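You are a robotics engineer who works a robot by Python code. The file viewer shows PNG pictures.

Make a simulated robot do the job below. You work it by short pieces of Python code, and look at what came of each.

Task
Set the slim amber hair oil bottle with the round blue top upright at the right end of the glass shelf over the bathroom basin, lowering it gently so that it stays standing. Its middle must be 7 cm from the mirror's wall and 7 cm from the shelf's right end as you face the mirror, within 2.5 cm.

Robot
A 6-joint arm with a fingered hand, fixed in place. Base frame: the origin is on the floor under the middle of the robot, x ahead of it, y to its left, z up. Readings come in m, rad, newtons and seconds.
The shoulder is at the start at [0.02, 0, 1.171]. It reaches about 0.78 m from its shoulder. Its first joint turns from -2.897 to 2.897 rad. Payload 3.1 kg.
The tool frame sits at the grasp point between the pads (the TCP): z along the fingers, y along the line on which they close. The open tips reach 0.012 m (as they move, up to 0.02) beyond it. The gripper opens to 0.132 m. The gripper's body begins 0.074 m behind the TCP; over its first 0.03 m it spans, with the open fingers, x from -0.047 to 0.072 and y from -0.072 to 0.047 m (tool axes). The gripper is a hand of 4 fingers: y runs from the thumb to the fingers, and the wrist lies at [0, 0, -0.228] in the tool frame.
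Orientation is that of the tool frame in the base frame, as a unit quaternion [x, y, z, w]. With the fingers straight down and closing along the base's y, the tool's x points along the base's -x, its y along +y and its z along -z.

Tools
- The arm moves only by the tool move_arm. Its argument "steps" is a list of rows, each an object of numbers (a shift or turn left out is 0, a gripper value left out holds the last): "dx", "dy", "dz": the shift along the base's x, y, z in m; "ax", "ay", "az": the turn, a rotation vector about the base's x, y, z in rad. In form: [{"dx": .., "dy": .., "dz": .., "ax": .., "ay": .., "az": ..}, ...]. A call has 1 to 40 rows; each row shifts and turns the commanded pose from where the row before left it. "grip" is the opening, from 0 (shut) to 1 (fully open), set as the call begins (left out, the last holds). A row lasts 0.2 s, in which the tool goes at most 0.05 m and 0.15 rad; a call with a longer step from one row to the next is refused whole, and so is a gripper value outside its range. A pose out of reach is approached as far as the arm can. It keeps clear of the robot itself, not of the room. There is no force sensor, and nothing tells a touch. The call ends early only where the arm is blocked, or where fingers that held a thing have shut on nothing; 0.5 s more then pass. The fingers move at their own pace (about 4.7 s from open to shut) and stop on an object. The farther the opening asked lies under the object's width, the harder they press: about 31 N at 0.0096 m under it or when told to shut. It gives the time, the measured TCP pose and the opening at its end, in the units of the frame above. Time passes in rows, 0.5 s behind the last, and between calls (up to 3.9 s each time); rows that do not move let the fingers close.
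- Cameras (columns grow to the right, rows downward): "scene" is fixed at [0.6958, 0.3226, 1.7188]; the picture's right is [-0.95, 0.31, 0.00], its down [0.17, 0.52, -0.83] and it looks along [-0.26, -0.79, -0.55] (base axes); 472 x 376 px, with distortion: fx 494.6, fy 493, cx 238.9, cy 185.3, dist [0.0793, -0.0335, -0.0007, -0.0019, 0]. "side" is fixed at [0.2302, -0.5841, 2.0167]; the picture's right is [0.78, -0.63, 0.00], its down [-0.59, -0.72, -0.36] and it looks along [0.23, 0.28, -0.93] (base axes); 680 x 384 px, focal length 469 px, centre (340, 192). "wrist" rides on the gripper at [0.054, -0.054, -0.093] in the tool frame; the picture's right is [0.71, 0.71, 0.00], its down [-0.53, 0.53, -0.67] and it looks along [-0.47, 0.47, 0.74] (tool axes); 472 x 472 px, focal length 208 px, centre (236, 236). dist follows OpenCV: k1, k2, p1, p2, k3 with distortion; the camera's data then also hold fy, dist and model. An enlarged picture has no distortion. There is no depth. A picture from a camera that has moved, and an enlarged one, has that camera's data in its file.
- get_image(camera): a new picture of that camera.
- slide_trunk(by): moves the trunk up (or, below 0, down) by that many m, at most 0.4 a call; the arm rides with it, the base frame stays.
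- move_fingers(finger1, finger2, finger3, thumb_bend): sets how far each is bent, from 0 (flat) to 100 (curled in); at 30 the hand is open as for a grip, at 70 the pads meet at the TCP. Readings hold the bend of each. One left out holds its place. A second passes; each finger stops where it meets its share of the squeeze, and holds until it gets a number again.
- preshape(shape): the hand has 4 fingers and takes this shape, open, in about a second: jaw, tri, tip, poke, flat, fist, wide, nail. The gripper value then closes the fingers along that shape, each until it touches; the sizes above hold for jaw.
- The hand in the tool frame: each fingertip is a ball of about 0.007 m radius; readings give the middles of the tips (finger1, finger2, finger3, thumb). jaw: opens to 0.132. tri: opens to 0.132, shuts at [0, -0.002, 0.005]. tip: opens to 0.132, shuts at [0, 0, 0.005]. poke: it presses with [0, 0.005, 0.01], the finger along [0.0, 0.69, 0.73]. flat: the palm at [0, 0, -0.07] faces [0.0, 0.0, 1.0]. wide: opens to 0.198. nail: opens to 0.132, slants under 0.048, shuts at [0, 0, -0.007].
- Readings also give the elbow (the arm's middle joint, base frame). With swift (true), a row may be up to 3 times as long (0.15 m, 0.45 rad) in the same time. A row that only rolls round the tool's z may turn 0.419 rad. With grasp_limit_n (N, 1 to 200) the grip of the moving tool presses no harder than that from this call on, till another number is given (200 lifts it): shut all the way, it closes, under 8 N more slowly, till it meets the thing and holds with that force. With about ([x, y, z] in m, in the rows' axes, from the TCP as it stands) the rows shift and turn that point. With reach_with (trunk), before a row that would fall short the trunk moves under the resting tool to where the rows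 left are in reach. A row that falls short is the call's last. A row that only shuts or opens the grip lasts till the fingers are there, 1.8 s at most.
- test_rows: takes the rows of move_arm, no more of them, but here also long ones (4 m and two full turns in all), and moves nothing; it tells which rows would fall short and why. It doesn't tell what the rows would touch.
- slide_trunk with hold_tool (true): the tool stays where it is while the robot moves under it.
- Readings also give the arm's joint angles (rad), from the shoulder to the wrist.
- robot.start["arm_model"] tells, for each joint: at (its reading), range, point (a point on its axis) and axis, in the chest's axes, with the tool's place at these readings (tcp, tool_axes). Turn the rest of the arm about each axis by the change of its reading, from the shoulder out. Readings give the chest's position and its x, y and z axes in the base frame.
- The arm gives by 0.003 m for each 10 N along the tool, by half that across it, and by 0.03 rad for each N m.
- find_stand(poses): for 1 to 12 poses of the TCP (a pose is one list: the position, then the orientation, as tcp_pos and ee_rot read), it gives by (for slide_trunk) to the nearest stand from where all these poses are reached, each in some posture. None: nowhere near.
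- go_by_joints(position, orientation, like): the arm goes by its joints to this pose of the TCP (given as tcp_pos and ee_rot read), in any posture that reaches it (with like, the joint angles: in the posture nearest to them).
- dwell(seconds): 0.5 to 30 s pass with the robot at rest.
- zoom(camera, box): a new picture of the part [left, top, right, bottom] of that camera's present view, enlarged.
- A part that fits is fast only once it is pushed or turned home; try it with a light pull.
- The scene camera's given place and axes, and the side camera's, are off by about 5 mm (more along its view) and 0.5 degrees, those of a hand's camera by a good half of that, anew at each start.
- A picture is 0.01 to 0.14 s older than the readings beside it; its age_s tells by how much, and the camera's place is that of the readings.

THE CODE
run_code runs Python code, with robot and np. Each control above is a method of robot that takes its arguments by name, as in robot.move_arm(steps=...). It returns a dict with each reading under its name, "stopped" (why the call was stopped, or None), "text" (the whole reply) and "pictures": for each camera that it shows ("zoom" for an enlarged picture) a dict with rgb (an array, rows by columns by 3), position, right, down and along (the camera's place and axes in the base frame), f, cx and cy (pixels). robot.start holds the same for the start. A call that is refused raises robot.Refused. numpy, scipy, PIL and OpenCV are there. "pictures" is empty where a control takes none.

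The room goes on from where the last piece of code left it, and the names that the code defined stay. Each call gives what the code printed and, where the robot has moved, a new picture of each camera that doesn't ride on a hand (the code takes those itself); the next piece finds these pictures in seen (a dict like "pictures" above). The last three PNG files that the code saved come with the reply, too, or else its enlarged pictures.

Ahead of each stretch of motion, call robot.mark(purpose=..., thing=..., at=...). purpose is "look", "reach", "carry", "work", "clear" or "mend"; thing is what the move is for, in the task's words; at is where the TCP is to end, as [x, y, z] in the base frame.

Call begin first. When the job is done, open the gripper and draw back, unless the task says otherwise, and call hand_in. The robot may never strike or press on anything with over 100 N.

Request:
begin()

```text
The code runs in /workdir/runs/start0.
t: 0.0
tcp_pos: [0.2537, -0.2214, 1.3429]
ee_rot: [0.0, 1.0, 0.0, -0.001]
width: 0.1317
shape: jaw
bend: [30.0, 30.0, 30.0, 30.0]
fingertips: [[0.072, 0.0007, 0.0058], [-0.0003, 0.0725, 0.0058], [-0.0721, 0.0004, 0.0051], [-0.001, -0.0729, 0.0046]]
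joint angles: [0.759, 0.192, 0.0, 0.977, 0.0, 1.972, -2.33]
elbow: [0.0817, -0.0592, 1.4352]
trunk travel left (down, up): [-0.296, 0.09]
chest position: [0.0008, -0.0003, 1.17]
chest axes: [[1.0, 0.0, -0.0006], [0.0, 1.0, -0.0002], [0.0006, 0.0002, 1.0]]
at 0 s; pictures: scene, side
```

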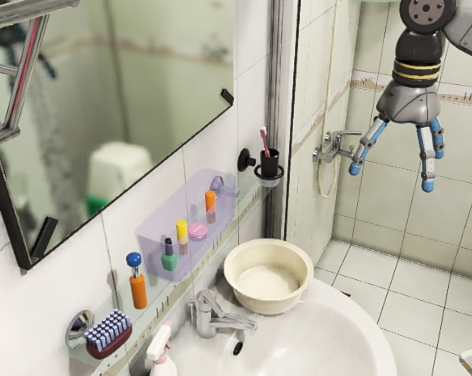

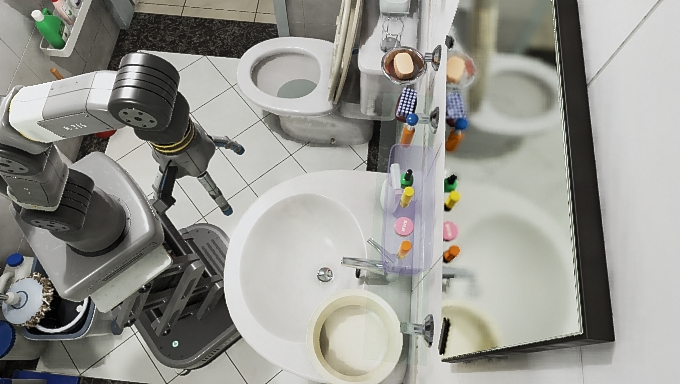

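```python
from PIL import Image
print(robot.start.keys())
print(robot.start['arm_model'])
for k,v in robot.start['pictures'].items():
    print(k,{a:b for a,b in v.items() if a!='rgb'})
    im=Image.fromarray(v['rgb']); im=im.resize((im.width*2,im.height*2),Image.LANCZOS); im.save(k+'.png')
w=robot.get_image(camera='wrist')
print(w['text'])
v=w['pictures']['wrist']
print({a:b for a,b in v.items() if a!='rgb'})
Image.fromarray(v['rgb']).resize((944,944),Image.LANCZOS).save('wrist.png')
```

```text
dict_keys(['stopped', 'text', 't', 'tcp_pos', 'ee_rot', 'width', 'shape', 'bend', 'fingertips', 'joint angles', 'elbow', 'trunk travel left (down, up)', 'chest position', 'chest axes', 'pictures', 'arm_model'])
{'at': [0.75957, 0.19234, 0.0, 0.97669, -0.00017, 1.9724, -2.33036], 'range': [[-2.86234, 2.86234], [-1.46608, 2.05949], [0.0, 0.0], [0.03491, 2.56563], [-2.86234, 2.86234], [-2.00713, 2.00713], [-3.00197, 3.00197]], 'point': [[0.0194, -0.0002, -0.1504], [0.0193, -0.0002, 0.0007], [0.0306, -0.0111, 0.0816], [0.0811, -0.0592, 0.2639], [0.1293, -0.105, 0.3287], [0.2519, -0.2215, 0.4006], [0.252, -0.2215, 0.3306]], 'axis': [[0.0006, 0.0002, -1.0], [0.6886, 0.7252, 0.0006], [0.0, 0.0, 0.0], [0.6886, 0.7252, 0.0006], [0.6672, -0.6338, 0.3913], [0.6886, 0.7252, 0.0005], [0.0006, 0.0001, -1.0]], 'slides': [False, False, False, False, False, False, False], 'tcp': [0.2521, -0.2214, 0.1728], 'tool_axes': [[-1.0, 0.0, -0.0006], [0.0, 1.0, 0.0001], [0.0006, 0.0001, -1.0]]}
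scene {'position': array([0.6958, 0.3226, 1.7188]), 'right': array([-0.9495,  0.3139,  0.    ]), 'down': array([ 0.1731,  0.5237, -0.8341]), 'along': array([-0.2618, -0.792 , -0.5516]), 'f': 494.6, 'cx': 238.9, 'cy': 185.3, 'fy': 493.0, 'dist': array([ 0.0793, -0.0335, -0.0007, -0.0019,  0.    ]), 'model': 'radial', 'age_s': 0.087}
wrist {'position': array([ 0.1998, -0.2742,  1.4349]), 'right': array([-7.059e-01,  7.083e-01,  4.000e-04]), 'down': array([0.5284, 0.5261, 0.6664]), 'along': array([ 0.4718,  0.4706, -0.7457]), 'f': 208.2, 'cx': 236.0, 'cy': 236.0, 'age_s': 0.03}
side {'position': array([ 0.2302, -0.5841,  2.0167]), 'right': array([ 0.7778, -0.6286,  0.    ]), 'down': array([-0.5858, -0.7249, -0.3623]), 'along': array([ 0.2278,  0.2818, -0.932 ]), 'f': 469.1, 'cx': 340.0, 'cy': 192.0, 'age_s': 0.04}
taken
{'position': array([ 0.1998, -0.2742,  1.4349]), 'right': array([-7.059e-01,  7.083e-01,  4.000e-04]), 'down': array([0.5284, 0.5261, 0.6664]), 'along': array([ 0.4718,  0.4706, -0.7457]), 'f': 208.2, 'cx': 236.0, 'cy': 236.0, 'age_s': 0.03}
at 0 s; pictures: scene.png, side.png, wrist.png
```

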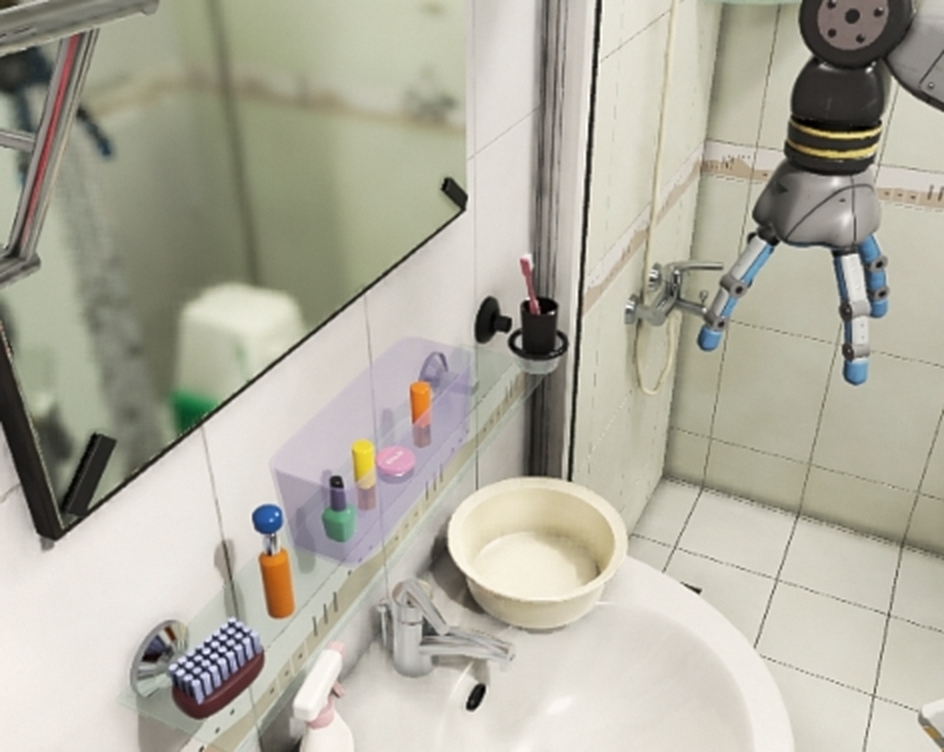

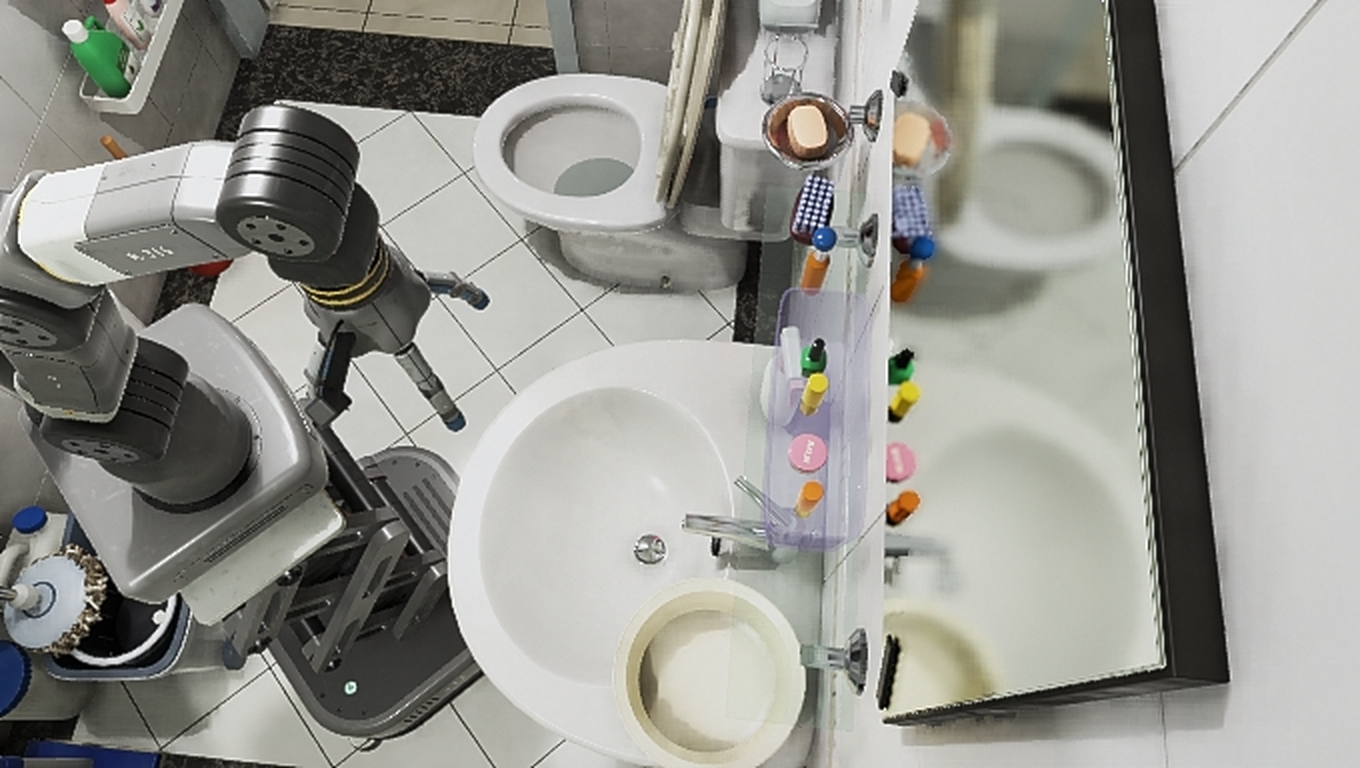

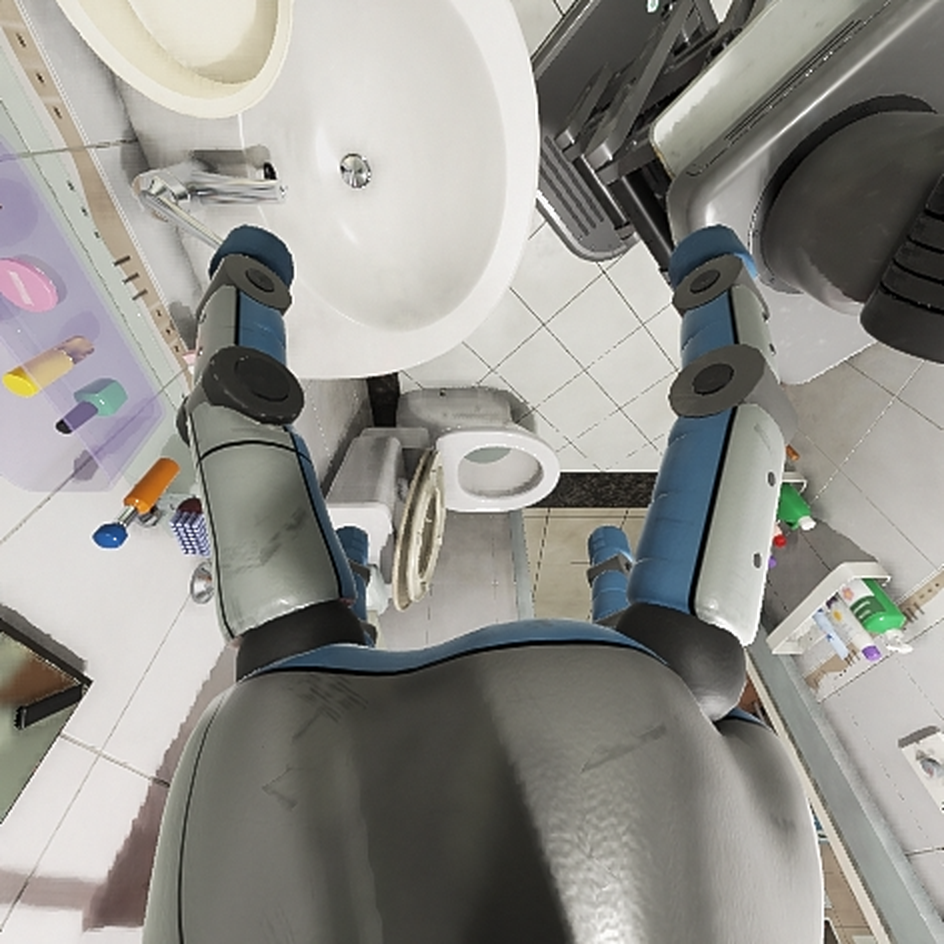

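```python
Z={}
def zoom(name,cam,box):
    r=robot.zoom(camera=cam,box=box); v=r['pictures']['zoom']; Z[name]=v
    print(name,v['rgb'].shape,{a:b for a,b in v.items() if a!='rgb'})
    Image.fromarray(v['rgb']).save(name+'.png'); return v
zoom('sc_b','scene',[55,235,195,375])
zoom('sc_r','scene',[190,115,300,225])
zoom('si_r','side',[345,270,465,384])
```

```text
sc_b (376, 472, 3) {'position': array([0.6958, 0.3226, 1.7188]), 'right': array([-0.9495,  0.3139,  0.    ]), 'down': array([ 0.1731,  0.5237, -0.8341]), 'along': array([-0.2618, -0.792 , -0.5516]), 'f': 1339.5, 'cx': 540.5, 'cy': -133.8, 'age_s': 0.087}
sc_r (376, 472, 3) {'position': array([0.6958, 0.3226, 1.7188]), 'right': array([-0.9495,  0.3139,  0.    ]), 'down': array([ 0.1731,  0.5237, -0.8341]), 'along': array([-0.2618, -0.792 , -0.5516]), 'f': 1688.3, 'cx': 215.0, 'cy': 240.2, 'age_s': 0.087}
si_r (384, 680, 3) {'position': array([ 0.2302, -0.5841,  2.0167]), 'right': array([ 0.7778, -0.6286,  0.    ]), 'down': array([-0.5858, -0.7249, -0.3623]), 'along': array([ 0.2278,  0.2818, -0.932 ]), 'f': 1580.3, 'cx': 121.1, 'cy': -262.7, 'age_s': 0.04}
at 0 s; pictures: sc_b.png, sc_r.png, si_r.png
```

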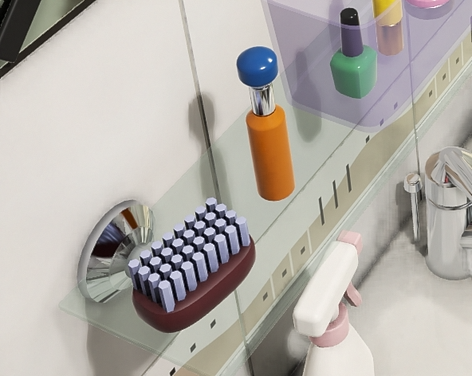

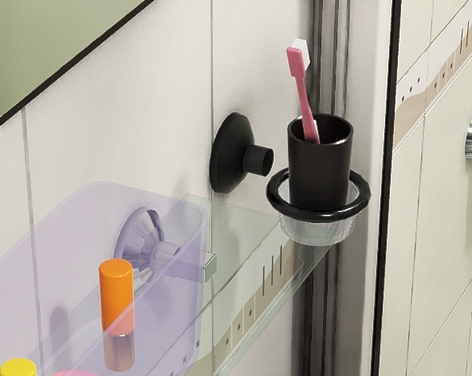

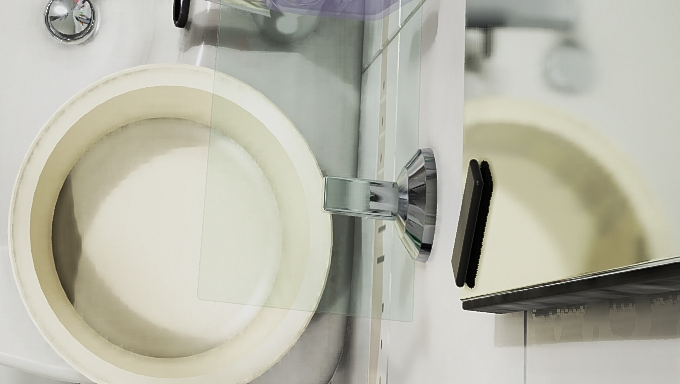

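```python
def big(name,k=2,gamma=None):
    im=Image.fromarray(Z[name]['rgb']); im.resize((im.width*k,im.height*k),Image.BICUBIC).save(name+'.png')
zoom('sc_r2','scene',[205,150,285,214]); big('sc_r2')
zoom('si_r2','side',[345,305,459,369]); big('si_r2')
zoom('si_b','side',[350,85,464,149]); big('si_b')
```

```text
sc_r2 (376, 472, 3) {'position': array([0.6958, 0.3226, 1.7188]), 'right': array([-0.9495,  0.3139,  0.    ]), 'down': array([ 0.1731,  0.5237, -0.8341]), 'along': array([-0.2618, -0.792 , -0.5516]), 'f': 2899.3, 'cx': 199.9, 'cy': 207.4, 'age_s': 0.087}
si_r2 (384, 680, 3) {'position': array([ 0.2302, -0.5841,  2.0167]), 'right': array([ 0.7778, -0.6286,  0.    ]), 'down': array([-0.5858, -0.7249, -0.3623]), 'along': array([ 0.2278,  0.2818, -0.932 ]), 'f': 2798.4, 'cx': -29.8, 'cy': -672.9, 'age_s': 0.04}
si_b (384, 680, 3) {'position': array([ 0.2302, -0.5841,  2.0167]), 'right': array([ 0.7778, -0.6286,  0.    ]), 'down': array([-0.5858, -0.7249, -0.3623]), 'along': array([ 0.2278,  0.2818, -0.932 ]), 'f': 2798.4, 'cx': -59.6, 'cy': 639.4, 'age_s': 0.04}
at 0 s; pictures: sc_r2.png, si_r2.png, si_b.png
```

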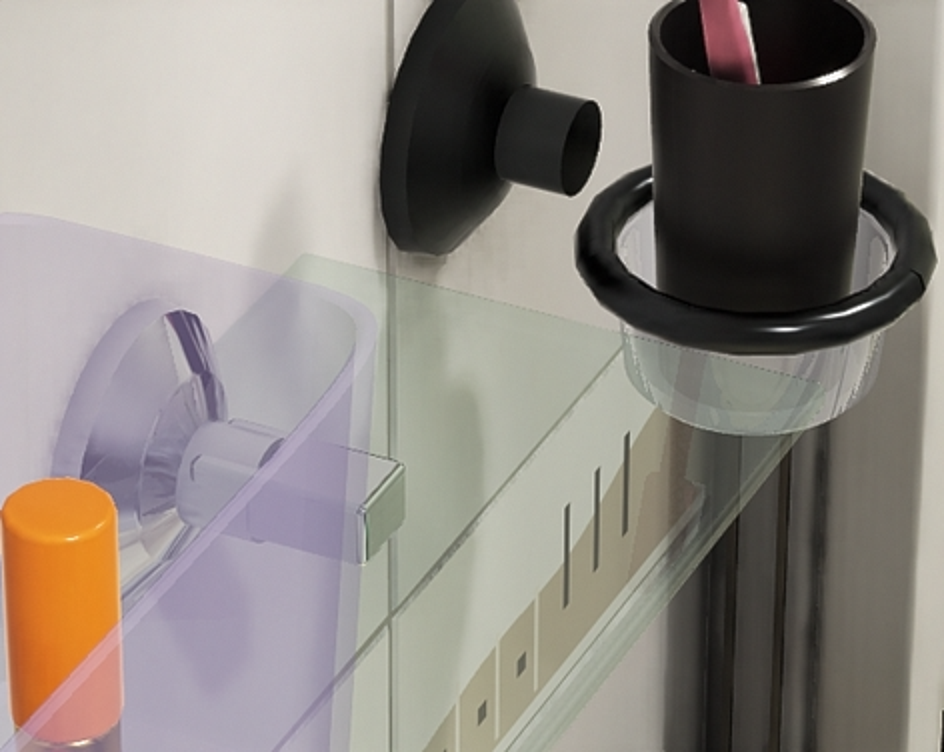

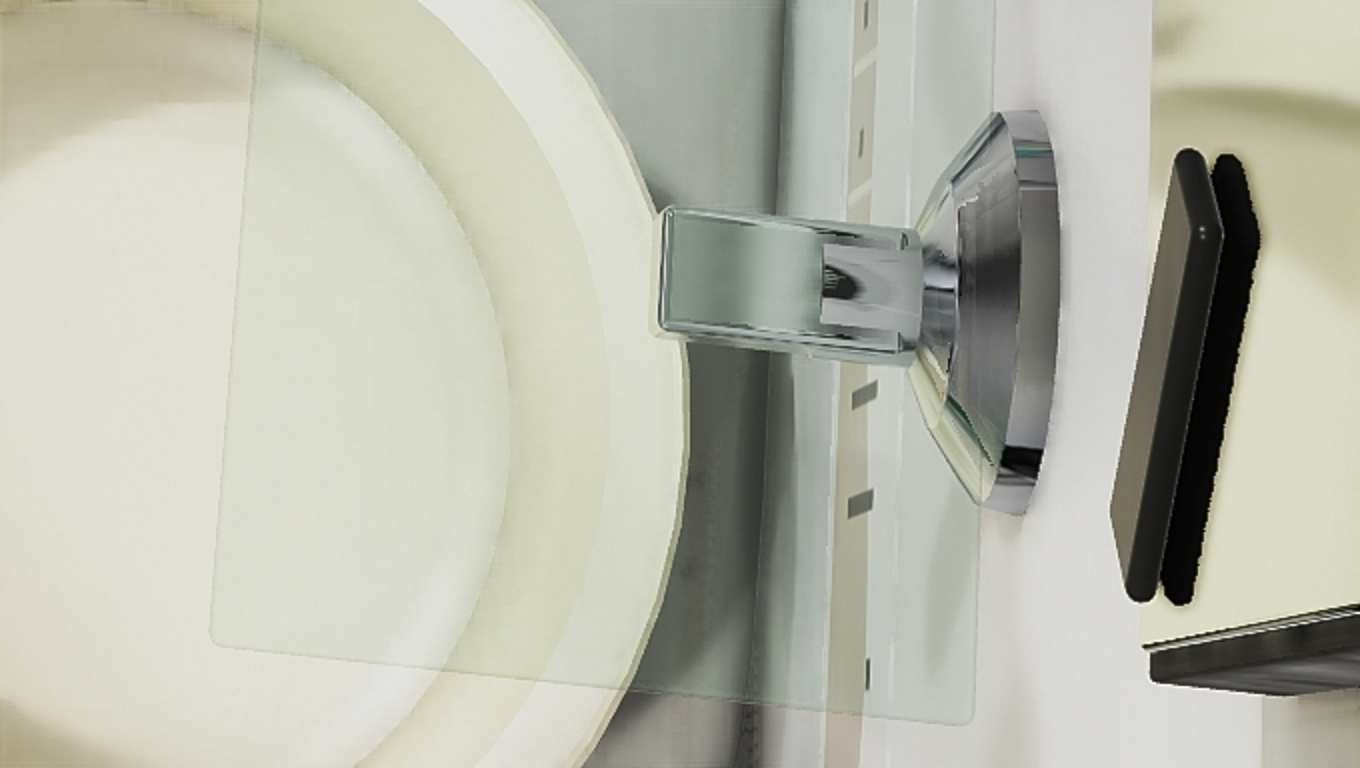

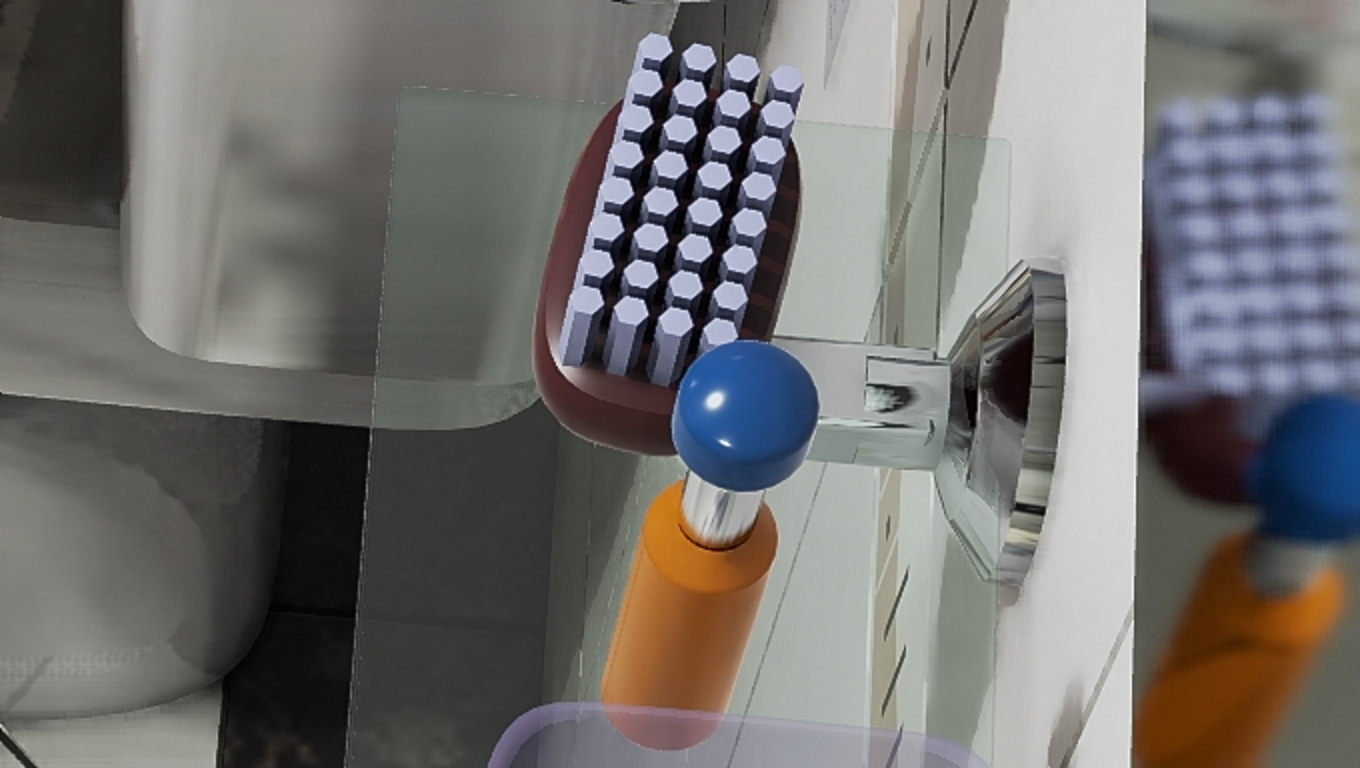

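```python
import cv2
def ray(v,u,w):
    if 'dist' in v:
        K=np.array([[v['f'],0,v['cx']],[0,v['fy'],v['cy']],[0,0,1]])
        x,y=cv2.undistortPoints(np.array([[[u,w]]],float),K,v['dist'])[0,0]
    else:
        x=(u-v['cx'])/v['f']; y=(w-v['cy'])/v['f']
    d=np.array(v['along'])+x*np.array(v['right'])+y*np.array(v['down'])
    return np.array(v['position']),d/np.linalg.norm(d)
def tri(*rs):
    A=np.zeros((3,3));b=np.zeros(3)
    for p,d in rs:
        M=np.eye(3)-np.outer(d,d);A+=M;b+=M@p
    x=np.linalg.solve(A,b)
    return x,[round(float(np.linalg.norm(np.cross(x-p,d))),4) for p,d in rs]
def proj(v,P):
    d=np.array(P)-v['position'];x=d@v['right']/(d@v['along']);y=d@v['down']/(d@v['along'])
    if 'dist' in v:
        K=np.array([[v['f'],0,v['cx']],[0,v['fy'],v['cy']],[0,0,1]])
        return cv2.projectPoints(np.array([[x,y,1.]]),np.zeros(3),np.zeros(3),K,v['dist'])[0][0,0]
    return np.array([v['cx']+v['f']*x,v['cy']+v['f']*y])
def atz(r,z):
    p,d=r;return p+d*(z-p[2])/d[2]
np.set_printoptions(precision=4,suppress=True)
R=lambda n,u,w,k=2: ray(Z[n],u/k,w/k)
print('back right',tri(R('sc_r2',303,252),R('si_r2',973,726)))
print('front right',tri(R('sc_r2',826,381),R('si_r2',209,645)))
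print('bracket tip far',tri(R('sc_r2',404,462),R('si_r2',660,334)))
print('bracket tip near',tri(R('sc_r2',362,507),R('si_r2',665,208)))
print('back left',tri(R('sc_b',58,305,1),R('si_b',1011,140)))
print('blue',tri(R('sc_b',257,66,1),R('si_b',746,415)))
W0=robot.start['pictures']['wrist']
print('blue3',tri(R('sc_b',257,66,1),R('si_b',746,415),ray(W0,110/2,535/2)))
zoom('sc_b2','scene',[97,247,177,315]); big('sc_b2')
zoom('w_b','wrist',[30,210,110,290]); big('w_b')
zoom('sc_t','scene',[125,160,275,290]); big('sc_t')
```

```text
back right (array([ 0.3769, -0.6795,  1.0631]), [0.0091, 0.0091])
front right (array([ 0.2901, -0.5939,  1.0662]), [0.01, 0.01])
bracket tip far (array([ 0.379 , -0.6032,  1.0583]), [0.0095, 0.0095])
bracket tip near (array([ 0.3928, -0.5886,  1.0596]), [0.0095, 0.0095])
back left (array([ 0.7964, -0.251 ,  1.0678]), [0.008, 0.008])
blue (array([ 0.6605, -0.3006,  1.1739]), [0.0081, 0.0081])
blue3 (array([ 0.6607, -0.3001,  1.1767]), [0.0073, 0.0092, 0.0026])
sc_b2 (376, 472, 3) {'position': array([0.6958, 0.3226, 1.7188]), 'right': array([-0.9495,  0.3139,  0.    ]), 'down': array([ 0.1731,  0.5237, -0.8341]), 'along': array([-0.2618, -0.792 , -0.5516]), 'f': 2744.1, 'cx': 796.6, 'cy': -341.1, 'age_s': 0.087}
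w_b (472, 472, 3) {'position': array([ 0.1998, -0.2742,  1.4349]), 'right': array([-0.7059,  0.7083,  0.0004]), 'down': array([0.5284, 0.5261, 0.6664]), 'along': array([ 0.4718,  0.4706, -0.7457]), 'f': 1228.6, 'cx': 1215.4, 'cy': 153.4, 'age_s': 0.03}
sc_t (376, 472, 3) {'position': array([0.6958, 0.3226, 1.7188]), 'right': array([-0.9495,  0.3139,  0.    ]), 'down': array([ 0.1731,  0.5237, -0.8341]), 'along': array([-0.2618, -0.792 , -0.5516]), 'f': 1430.8, 'cx': 347.4, 'cy': 73.4, 'age_s': 0.087}
at 0 s; pictures: sc_b2.png, w_b.png, sc_t.png
```

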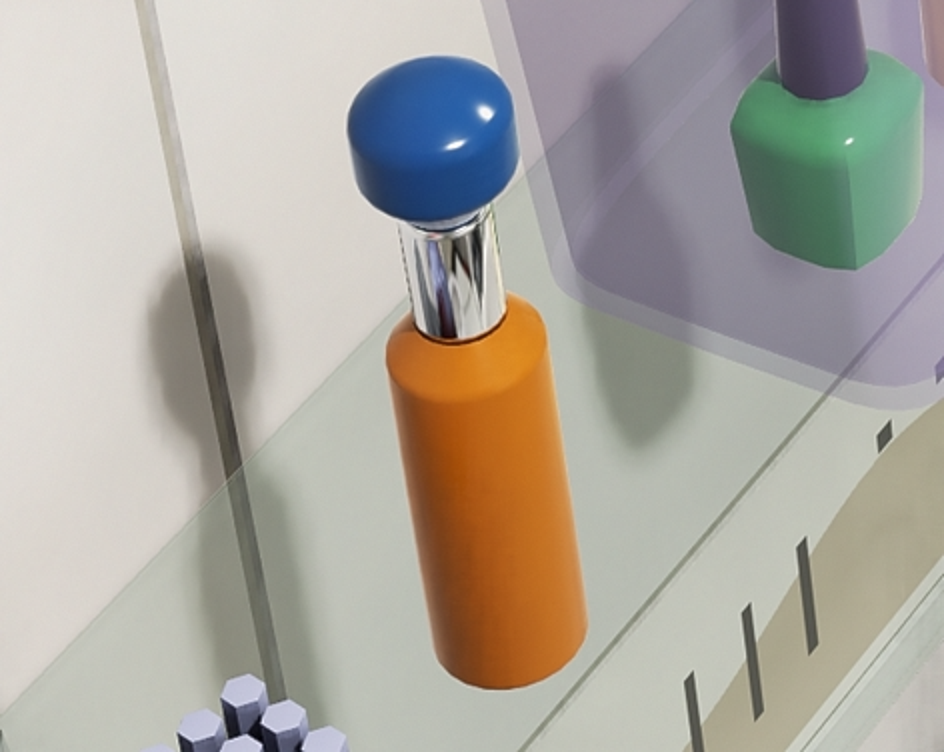

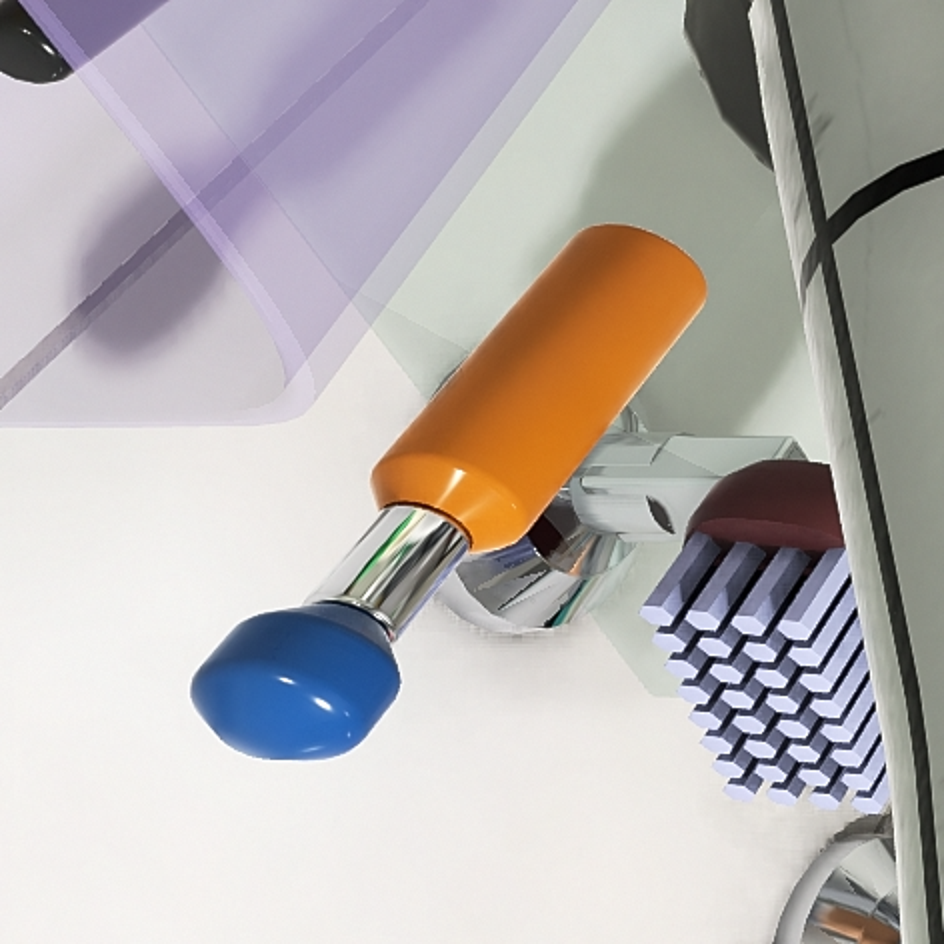

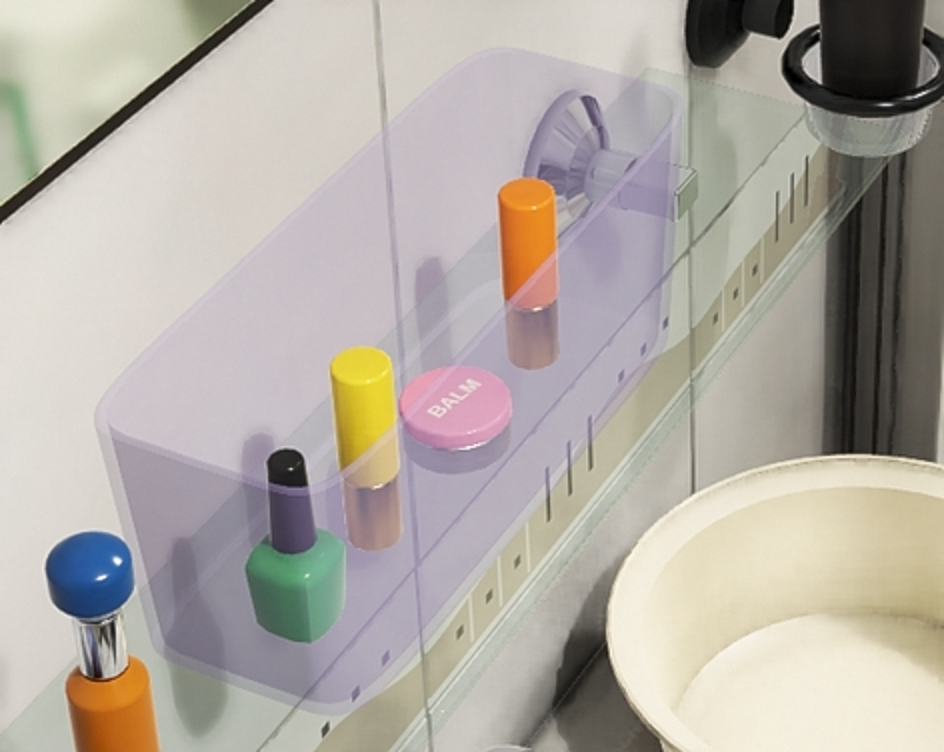

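```python
from scipy.spatial.transform import Rotation as Rot
S=robot.start
Rt=Rot.from_quat(S['ee_rot']); tips=np.array(S['tcp_pos'])+Rt.apply(S['fingertips'])
print(tips)
zoom('sc_h','scene',[335,105,460,205]); big('sc_h')
zoom('si_h','side',[125,135,275,220]); big('si_h')
for n in ['sc_h','si_h']:
    print(n,[2*proj(Z[n],t) for t in tips])
print([2*proj(W0,t) for t in tips])
zoom('w_t','wrist',[0,115,110,225]); big('w_t')
```

```text
[[ 0.1817 -0.2207  1.3372]
 [ 0.254  -0.1489  1.3371]
 [ 0.3258 -0.221   1.3377]
 [ 0.2547 -0.2943  1.3383]]
sc_h (376, 472, 3) {'position': array([0.6958, 0.3226, 1.7188]), 'right': array([-0.9495,  0.3139,  0.    ]), 'down': array([ 0.1731,  0.5237, -0.8341]), 'along': array([-0.2618, -0.792 , -0.5516]), 'f': 1862.6, 'cx': -355.9, 'cy': 301.8, 'age_s': 0.087}
si_h (384, 680, 3) {'position': array([ 0.2302, -0.5841,  2.0167]), 'right': array([ 0.7778, -0.6286,  0.    ]), 'down': array([-0.5858, -0.7249, -0.3623]), 'along': array([ 0.2278,  0.2818, -0.932 ]), 'f': 2119.4, 'cx': 972.5, 'cy': 257.5, 'age_s': 0.04}
sc_h [array([814.1469, 338.0879]), array([733.7683, 576.841 ]), array([200.7084, 447.9552]), array([318.8152, 228.084 ])]
si_h [array([387.9901, 580.2617]), array([525.1152,  51.8864]), array([1083.2306,  105.1569]), array([984.0333, 640.8494])]
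[array([707.7233, 255.5394]), array([605.4368, 549.6916]), array([335.9518, 550.9284]), array([222.451 , 255.7585])]
w_t (472, 472, 3) {'position': array([ 0.1998, -0.2742,  1.4349]), 'right': array([-0.7059,  0.7083,  0.0004]), 'down': array([0.5284, 0.5261, 0.6664]), 'along': array([ 0.4718,  0.4706, -0.7457]), 'f': 893.5, 'cx': 1012.7, 'cy': 519.2, 'age_s': 0.03}
at 0 s; pictures: sc_h.png, si_h.png, w_t.png
```

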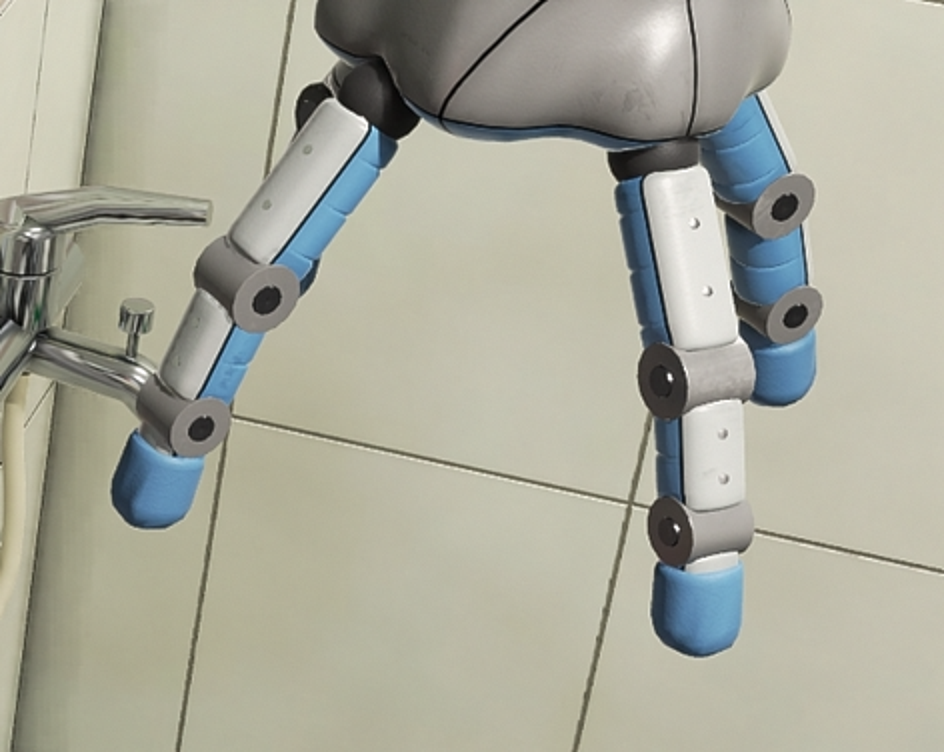

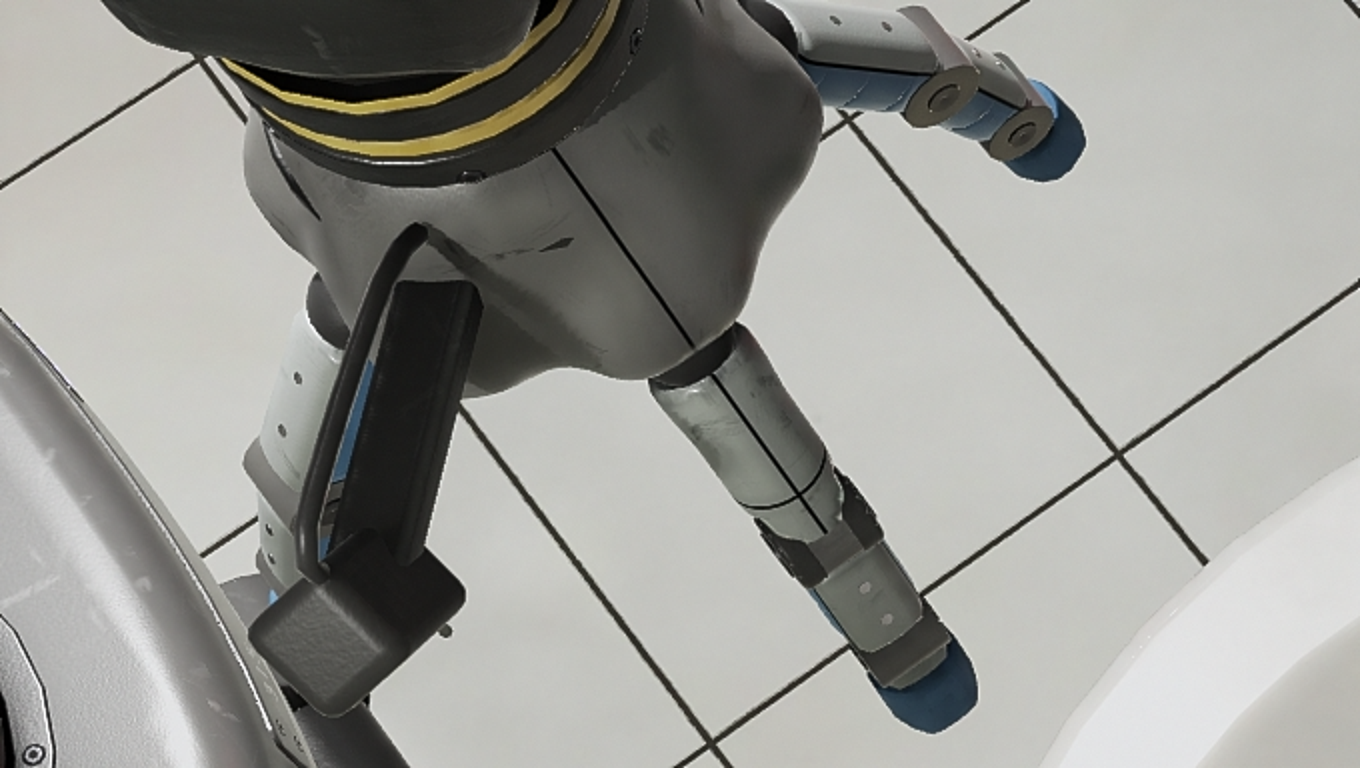

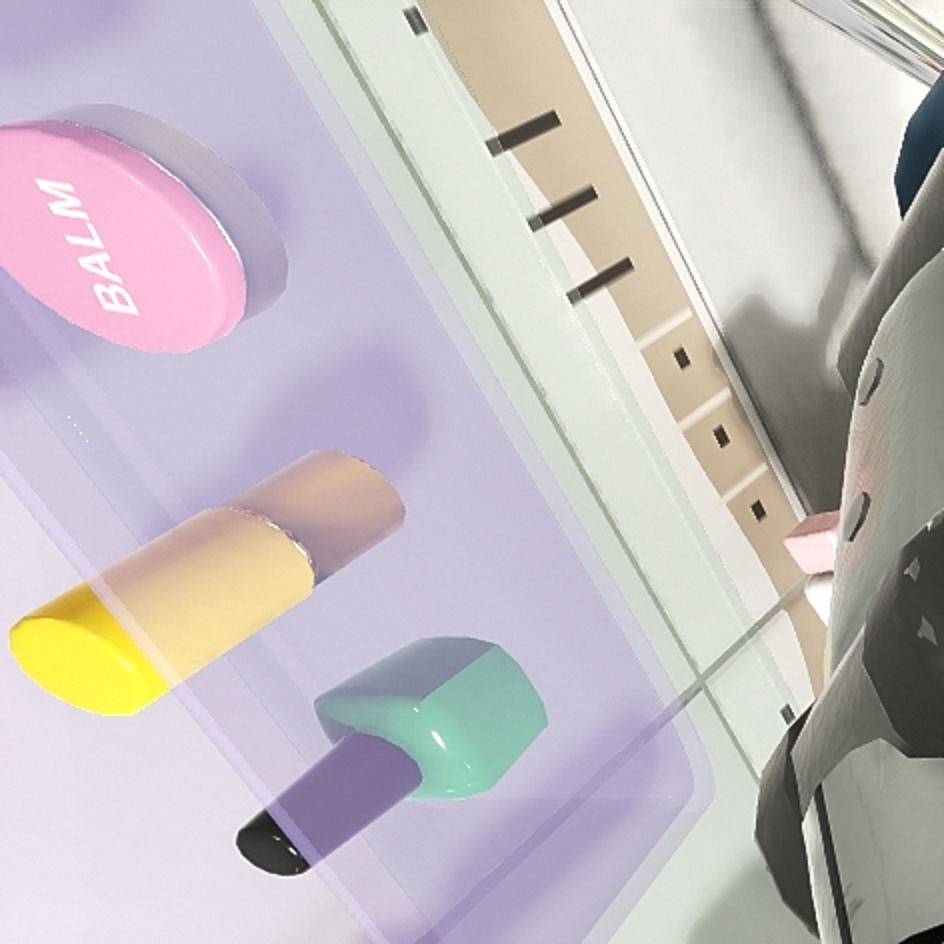

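```python
zoom('si_t','side',[325,160,505,262]); big('si_t')
zoom('w_s','wrist',[60,40,200,130]); big('w_s')
zoom('si_s','side',[305,235,425,303]); big('si_s')
```

```text
si_t (384, 680, 3) {'position': array([ 0.2302, -0.5841,  2.0167]), 'right': array([ 0.7778, -0.6286,  0.    ]), 'down': array([-0.5858, -0.7249, -0.3623]), 'along': array([ 0.2278,  0.2818, -0.932 ]), 'f': 1766.2, 'cx': 57.6, 'cy': 120.5, 'age_s': 0.04}
w_s (472, 472, 3) {'position': array([ 0.1998, -0.2742,  1.4349]), 'right': array([-0.7059,  0.7083,  0.0004]), 'down': array([0.5284, 0.5261, 0.6664]), 'along': array([ 0.4718,  0.4706, -0.7457]), 'f': 702.0, 'cx': 593.4, 'cy': 745.1, 'age_s': 0.03}
si_s (384, 680, 3) {'position': array([ 0.2302, -0.5841,  2.0167]), 'right': array([ 0.7778, -0.6286,  0.    ]), 'down': array([-0.5858, -0.7249, -0.3623]), 'along': array([ 0.2278,  0.2818, -0.932 ]), 'f': 2649.3, 'cx': 198.8, 'cy': -242.8, 'age_s': 0.04}
at 0 s; pictures: si_t.png, w_s.png, si_s.png
```

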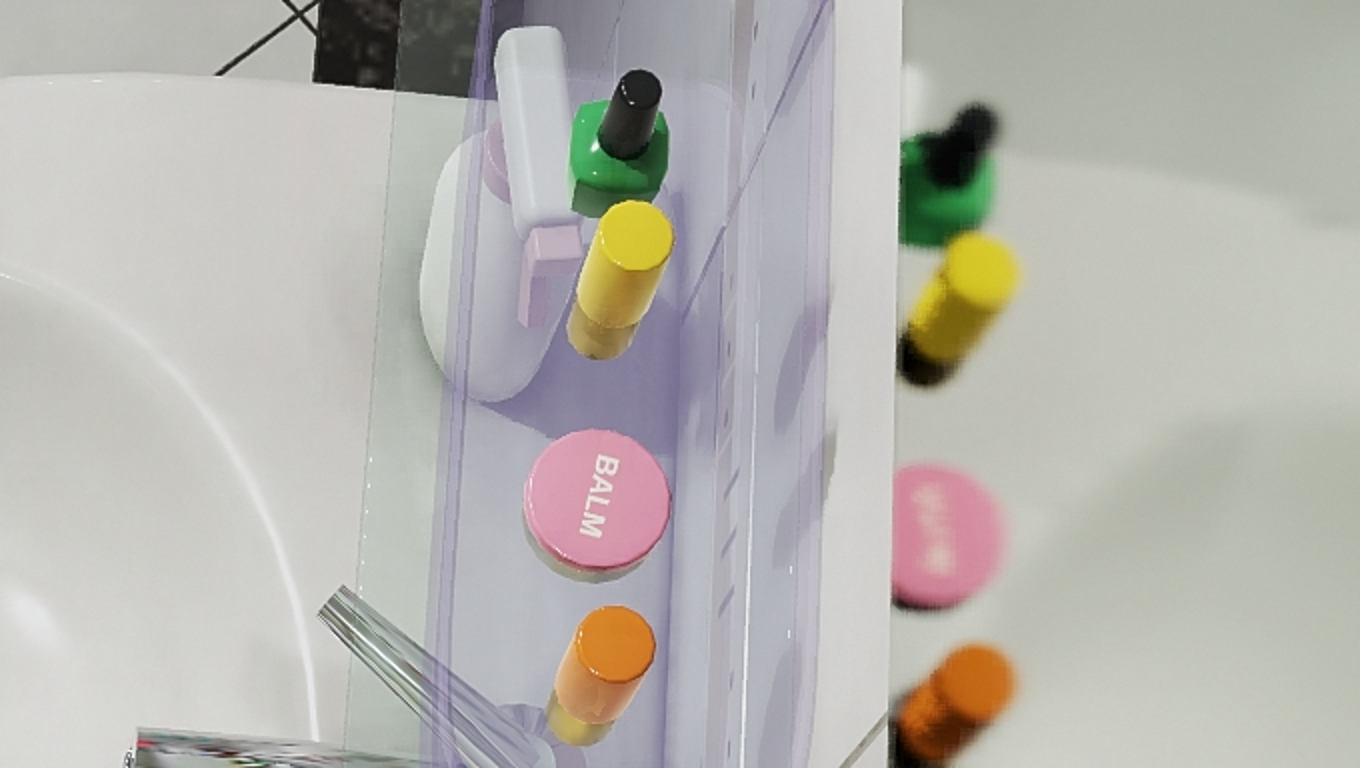

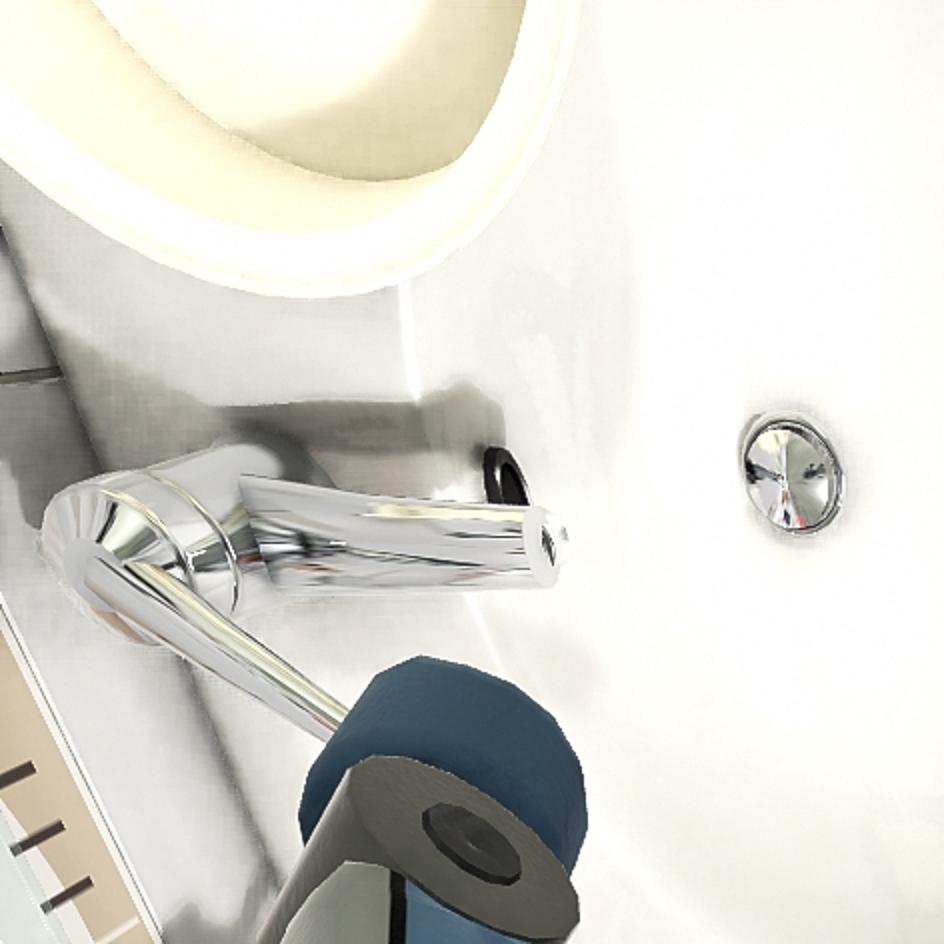

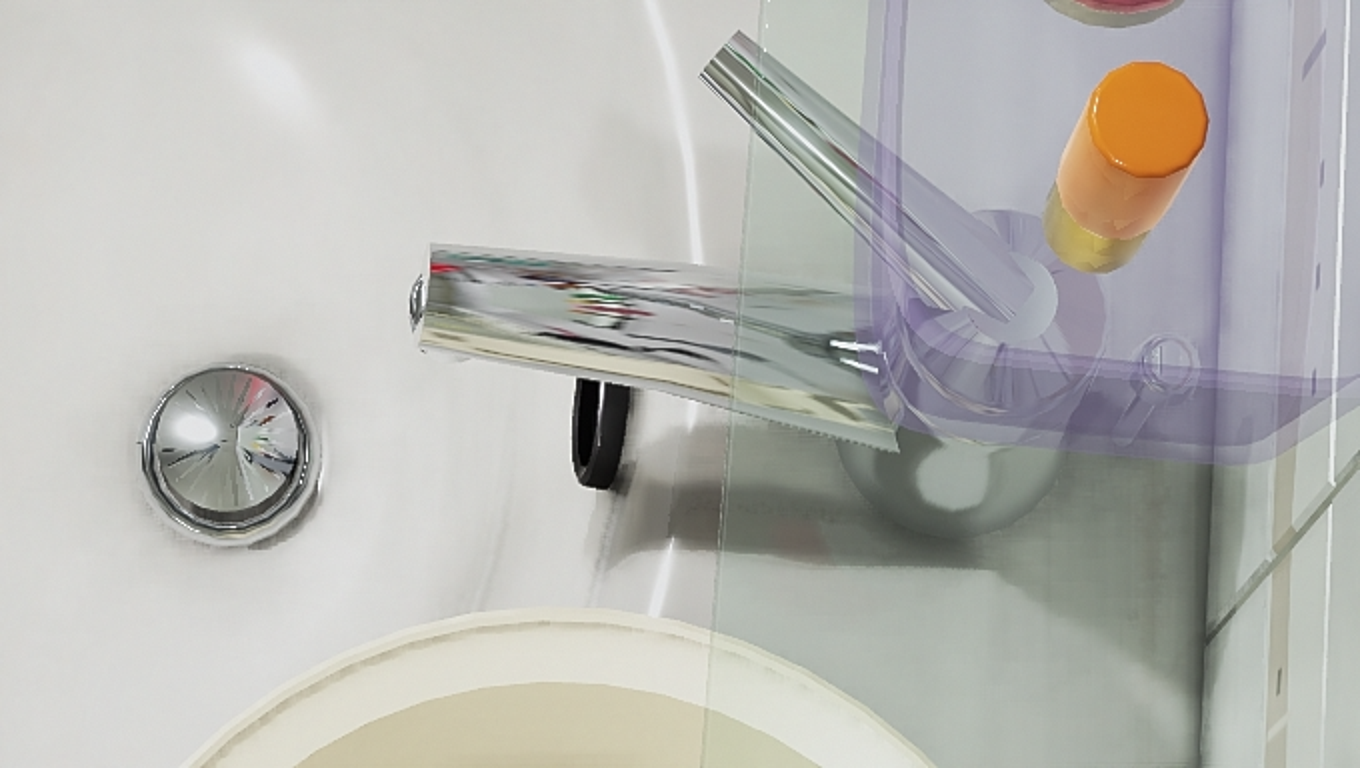

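```python
from scipy.optimize import least_squares
Z['w_0']=W0; Z['sc_0']=S['pictures']['scene']; Z['si_0']=S['pictures']['side']
obs={ # name: [(pic,u,v,k,sigma px in shown picture)]
 'BR':[('sc_r2',303,252,2,4),('si_r2',973,726,2,4)],
 'FR':[('sc_r2',826,381,2,6),('si_r2',209,645,2,4)],
 'bt1':[('sc_r2',404,462,2,4),('si_r2',660,334,2,4)],
 'bt2':[('sc_r2',362,507,2,4),('si_r2',665,208,2,4)],
 'BL':[('sc_b',58,305,1,2),('si_b',1011,140,2,4),('w_b',648,696,2,5)],
 'blue':[('sc_b2',433,138,2,4),('si_b',746,415,2,4),('w_b',296,681,2,4)],
 'yel':[('sc_t',361,364,2,2),('si_t',637,235,2,2),('w_t',73,665,2,4)],
 'ora':[('sc_t',526,193,2,2),('si_t',616,644,2,2)],
 'balm':[('sc_t',455,398,2,2),('si_t',599,496,2,2),('w_t',87,248,2,3)],
 'nail':[('sc_t',286,460,2,3),('si_t',640,90,2,3),('w_t',270,848,2,6)],
 'drain':[('si_s',236,438,2,4),('w_s',782,480,2,3)],
 'dot1':[('sc_t',517,562,2,2),('w_t',682,357,2,2)],
 'dot2':[('sc_t',489,597,2,2),('w_t',721,436,2,2)],
 'dot3':[('sc_t',459,633,2,2),('w_t',758,510,2,2)],
 'neck':[('sc_b2',462,314,2,5),('si_b',718,512,2,5),('w_b',430,529,2,6)],
}
known=[(tips[0],'sc_h',782,374,2,7),(tips[1],'sc_h',698,620,2,7),(tips[2],'sc_h',153,494,2,7),
       (tips[2],'si_h',1047,143,2,10),(tips[3],'si_h',934,693,2,10)]
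ci={'sc':0,'si':1,'w':2}
def corr(n,c):
    v=dict(Z[n]); p=c[ci[n.split('_')[0]]]
    M=np.array([v['right'],v['down'],v['along']]).T
    M2=M@Rot.from_rotvec(p[3:]).as_matrix()
    v['position']=np.array(v['position'])+M@p[:3]; v['right'],v['down'],v['along']=M2.T
    return v
def BA(extra=None):
    names=list(obs)
    x0=np.concatenate([np.zeros(18)]+[tri(*[R(n,u,w,k) for n,u,w,k,s in obs[a]])[0] for a in names])
    sg=np.array([[.004,.004,.008,.007,.007,.007]]*2+[[.0025,.0025,.004,.0045,.0045,.0045]])
    def res(x):
        c=x[:18].reshape(3,6);P=dict(zip(names,x[18:].reshape(-1,3)))
        r=list((c/sg).ravel())
        cc={}
        def C(n):
            if n not in cc: cc[n]=corr(n,c)
            return cc[n]
        for a in names:
            for n,u,w,k,s in obs[a]: r+=list((proj(C(n),P[a])*k-[u,w])/s)
        for p,n,u,w,k,s in known: r+=list((proj(C(n),p)*k-[u,w])/s)
        r+=[(P['BR'][2]-P['BL'][2])/.001,(P['BR'][2]-P['FR'][2])/.001,(P['yel'][2]-P['ora'][2])/.002]
        r+=list((P['blue'][:2]-P['neck'][:2])/.001)
        if extra: r+=extra(P,C)
        return np.array(r)
    s=least_squares(res,x0,x_scale=0.01)
    cov=np.linalg.inv(s.jac.T@s.jac); sd=np.sqrt(np.diag(cov))
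    c=s.x[:18].reshape(3,6);P=dict(zip(names,s.x[18:].reshape(-1,3)))
    print('cost',2*s.cost,len(s.fun)-len(s.x));print(c)
    for i,a in enumerate(names): print(a,P[a],sd[18+3*i:21+3*i])
    print(np.round(s.fun,1))
    return c,P
cc,P=BA()
```

```text
cost 1019.7902346196577 42
[[-0.0049 -0.0179 -0.0021 -0.0161  0.0193 -0.0085]
 [-0.0066  0.0003  0.0276  0.0099  0.0158  0.0204]
 [-0.0194 -0.0083  0.0199  0.0147 -0.0048 -0.0271]]
BR [ 0.3729 -0.6611  1.0736] [0.002  0.0033 0.0032]
FR [ 0.2905 -0.5764  1.0752] [0.0017 0.0028 0.0032]
bt1 [ 0.3762 -0.5875  1.069 ] [0.0019 0.0029 0.0032]
bt2 [ 0.3898 -0.5739  1.0701] [0.0019 0.0028 0.0032]
BL [ 0.7934 -0.2575  1.0725] [0.0037 0.0022 0.0032]
blue [ 0.6564 -0.3045  1.1769] [0.0026 0.0018 0.0023]
yel [ 0.556  -0.4059  1.1545] [0.0022 0.0019 0.0024]
ora [ 0.4779 -0.4804  1.152 ] [0.0019 0.0021 0.0025]
balm [ 0.5178 -0.4429  1.1077] [0.0021 0.0021 0.0027]
nail [ 0.5876 -0.3754  1.1463] [0.0024 0.0019 0.0025]
drain [ 0.3776 -0.3565  0.7681] [0.0027 0.0023 0.0099]
dot1 [ 0.5064 -0.3809  1.0653] [0.002  0.0019 0.0028]
dot2 [ 0.5195 -0.37    1.0631] [0.0021 0.0019 0.0028]
dot3 [ 0.5329 -0.359   1.0606] [0.0021 0.0019 0.0028]
neck [ 0.6565 -0.3039  1.1435] [0.0027 0.0019 0.0025]
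[ -1.2  -4.5  -0.3  -2.3   2.8  -1.2  -1.7   0.1   3.5   1.4   2.3   2.9
  -7.8  -3.3   5.    3.3  -1.1  -6.   -0.2  -0.5  -0.2  -0.1  -1.3   2.1
  -0.4   0.7  -0.9  -0.2  -0.7   0.2  -1.   -0.2  -0.8   0.2  -1.9  -3.6
   0.1   0.7   2.8   1.2  -0.9  -0.5   0.1   2.9   1.4   2.4  -2.3  -4.9
   0.7  -0.8   4.3  -2.7  -0.6  -0.6  -0.5  -0.   -4.5 -11.2   2.5  -4.3
   7.4  -5.8  -1.4  -2.7   0.3   0.2   2.9  -0.7   0.6  -1.2   0.6  -1.3
   6.3   7.3  -4.6   1.3   6.1   7.1  -4.7   1.4   6.2   7.1  -5.    1.4
  -2.1  -2.1  -0.5   2.2   2.4   0.9  -4.1   0.7  -3.6   0.6  -0.7  -1.
  -3.5   0.4  -1.6   1.4   1.1  -1.6   1.3  -0.1  -0.6]
at 0 s; pictures: none, as the robot has not moved
```

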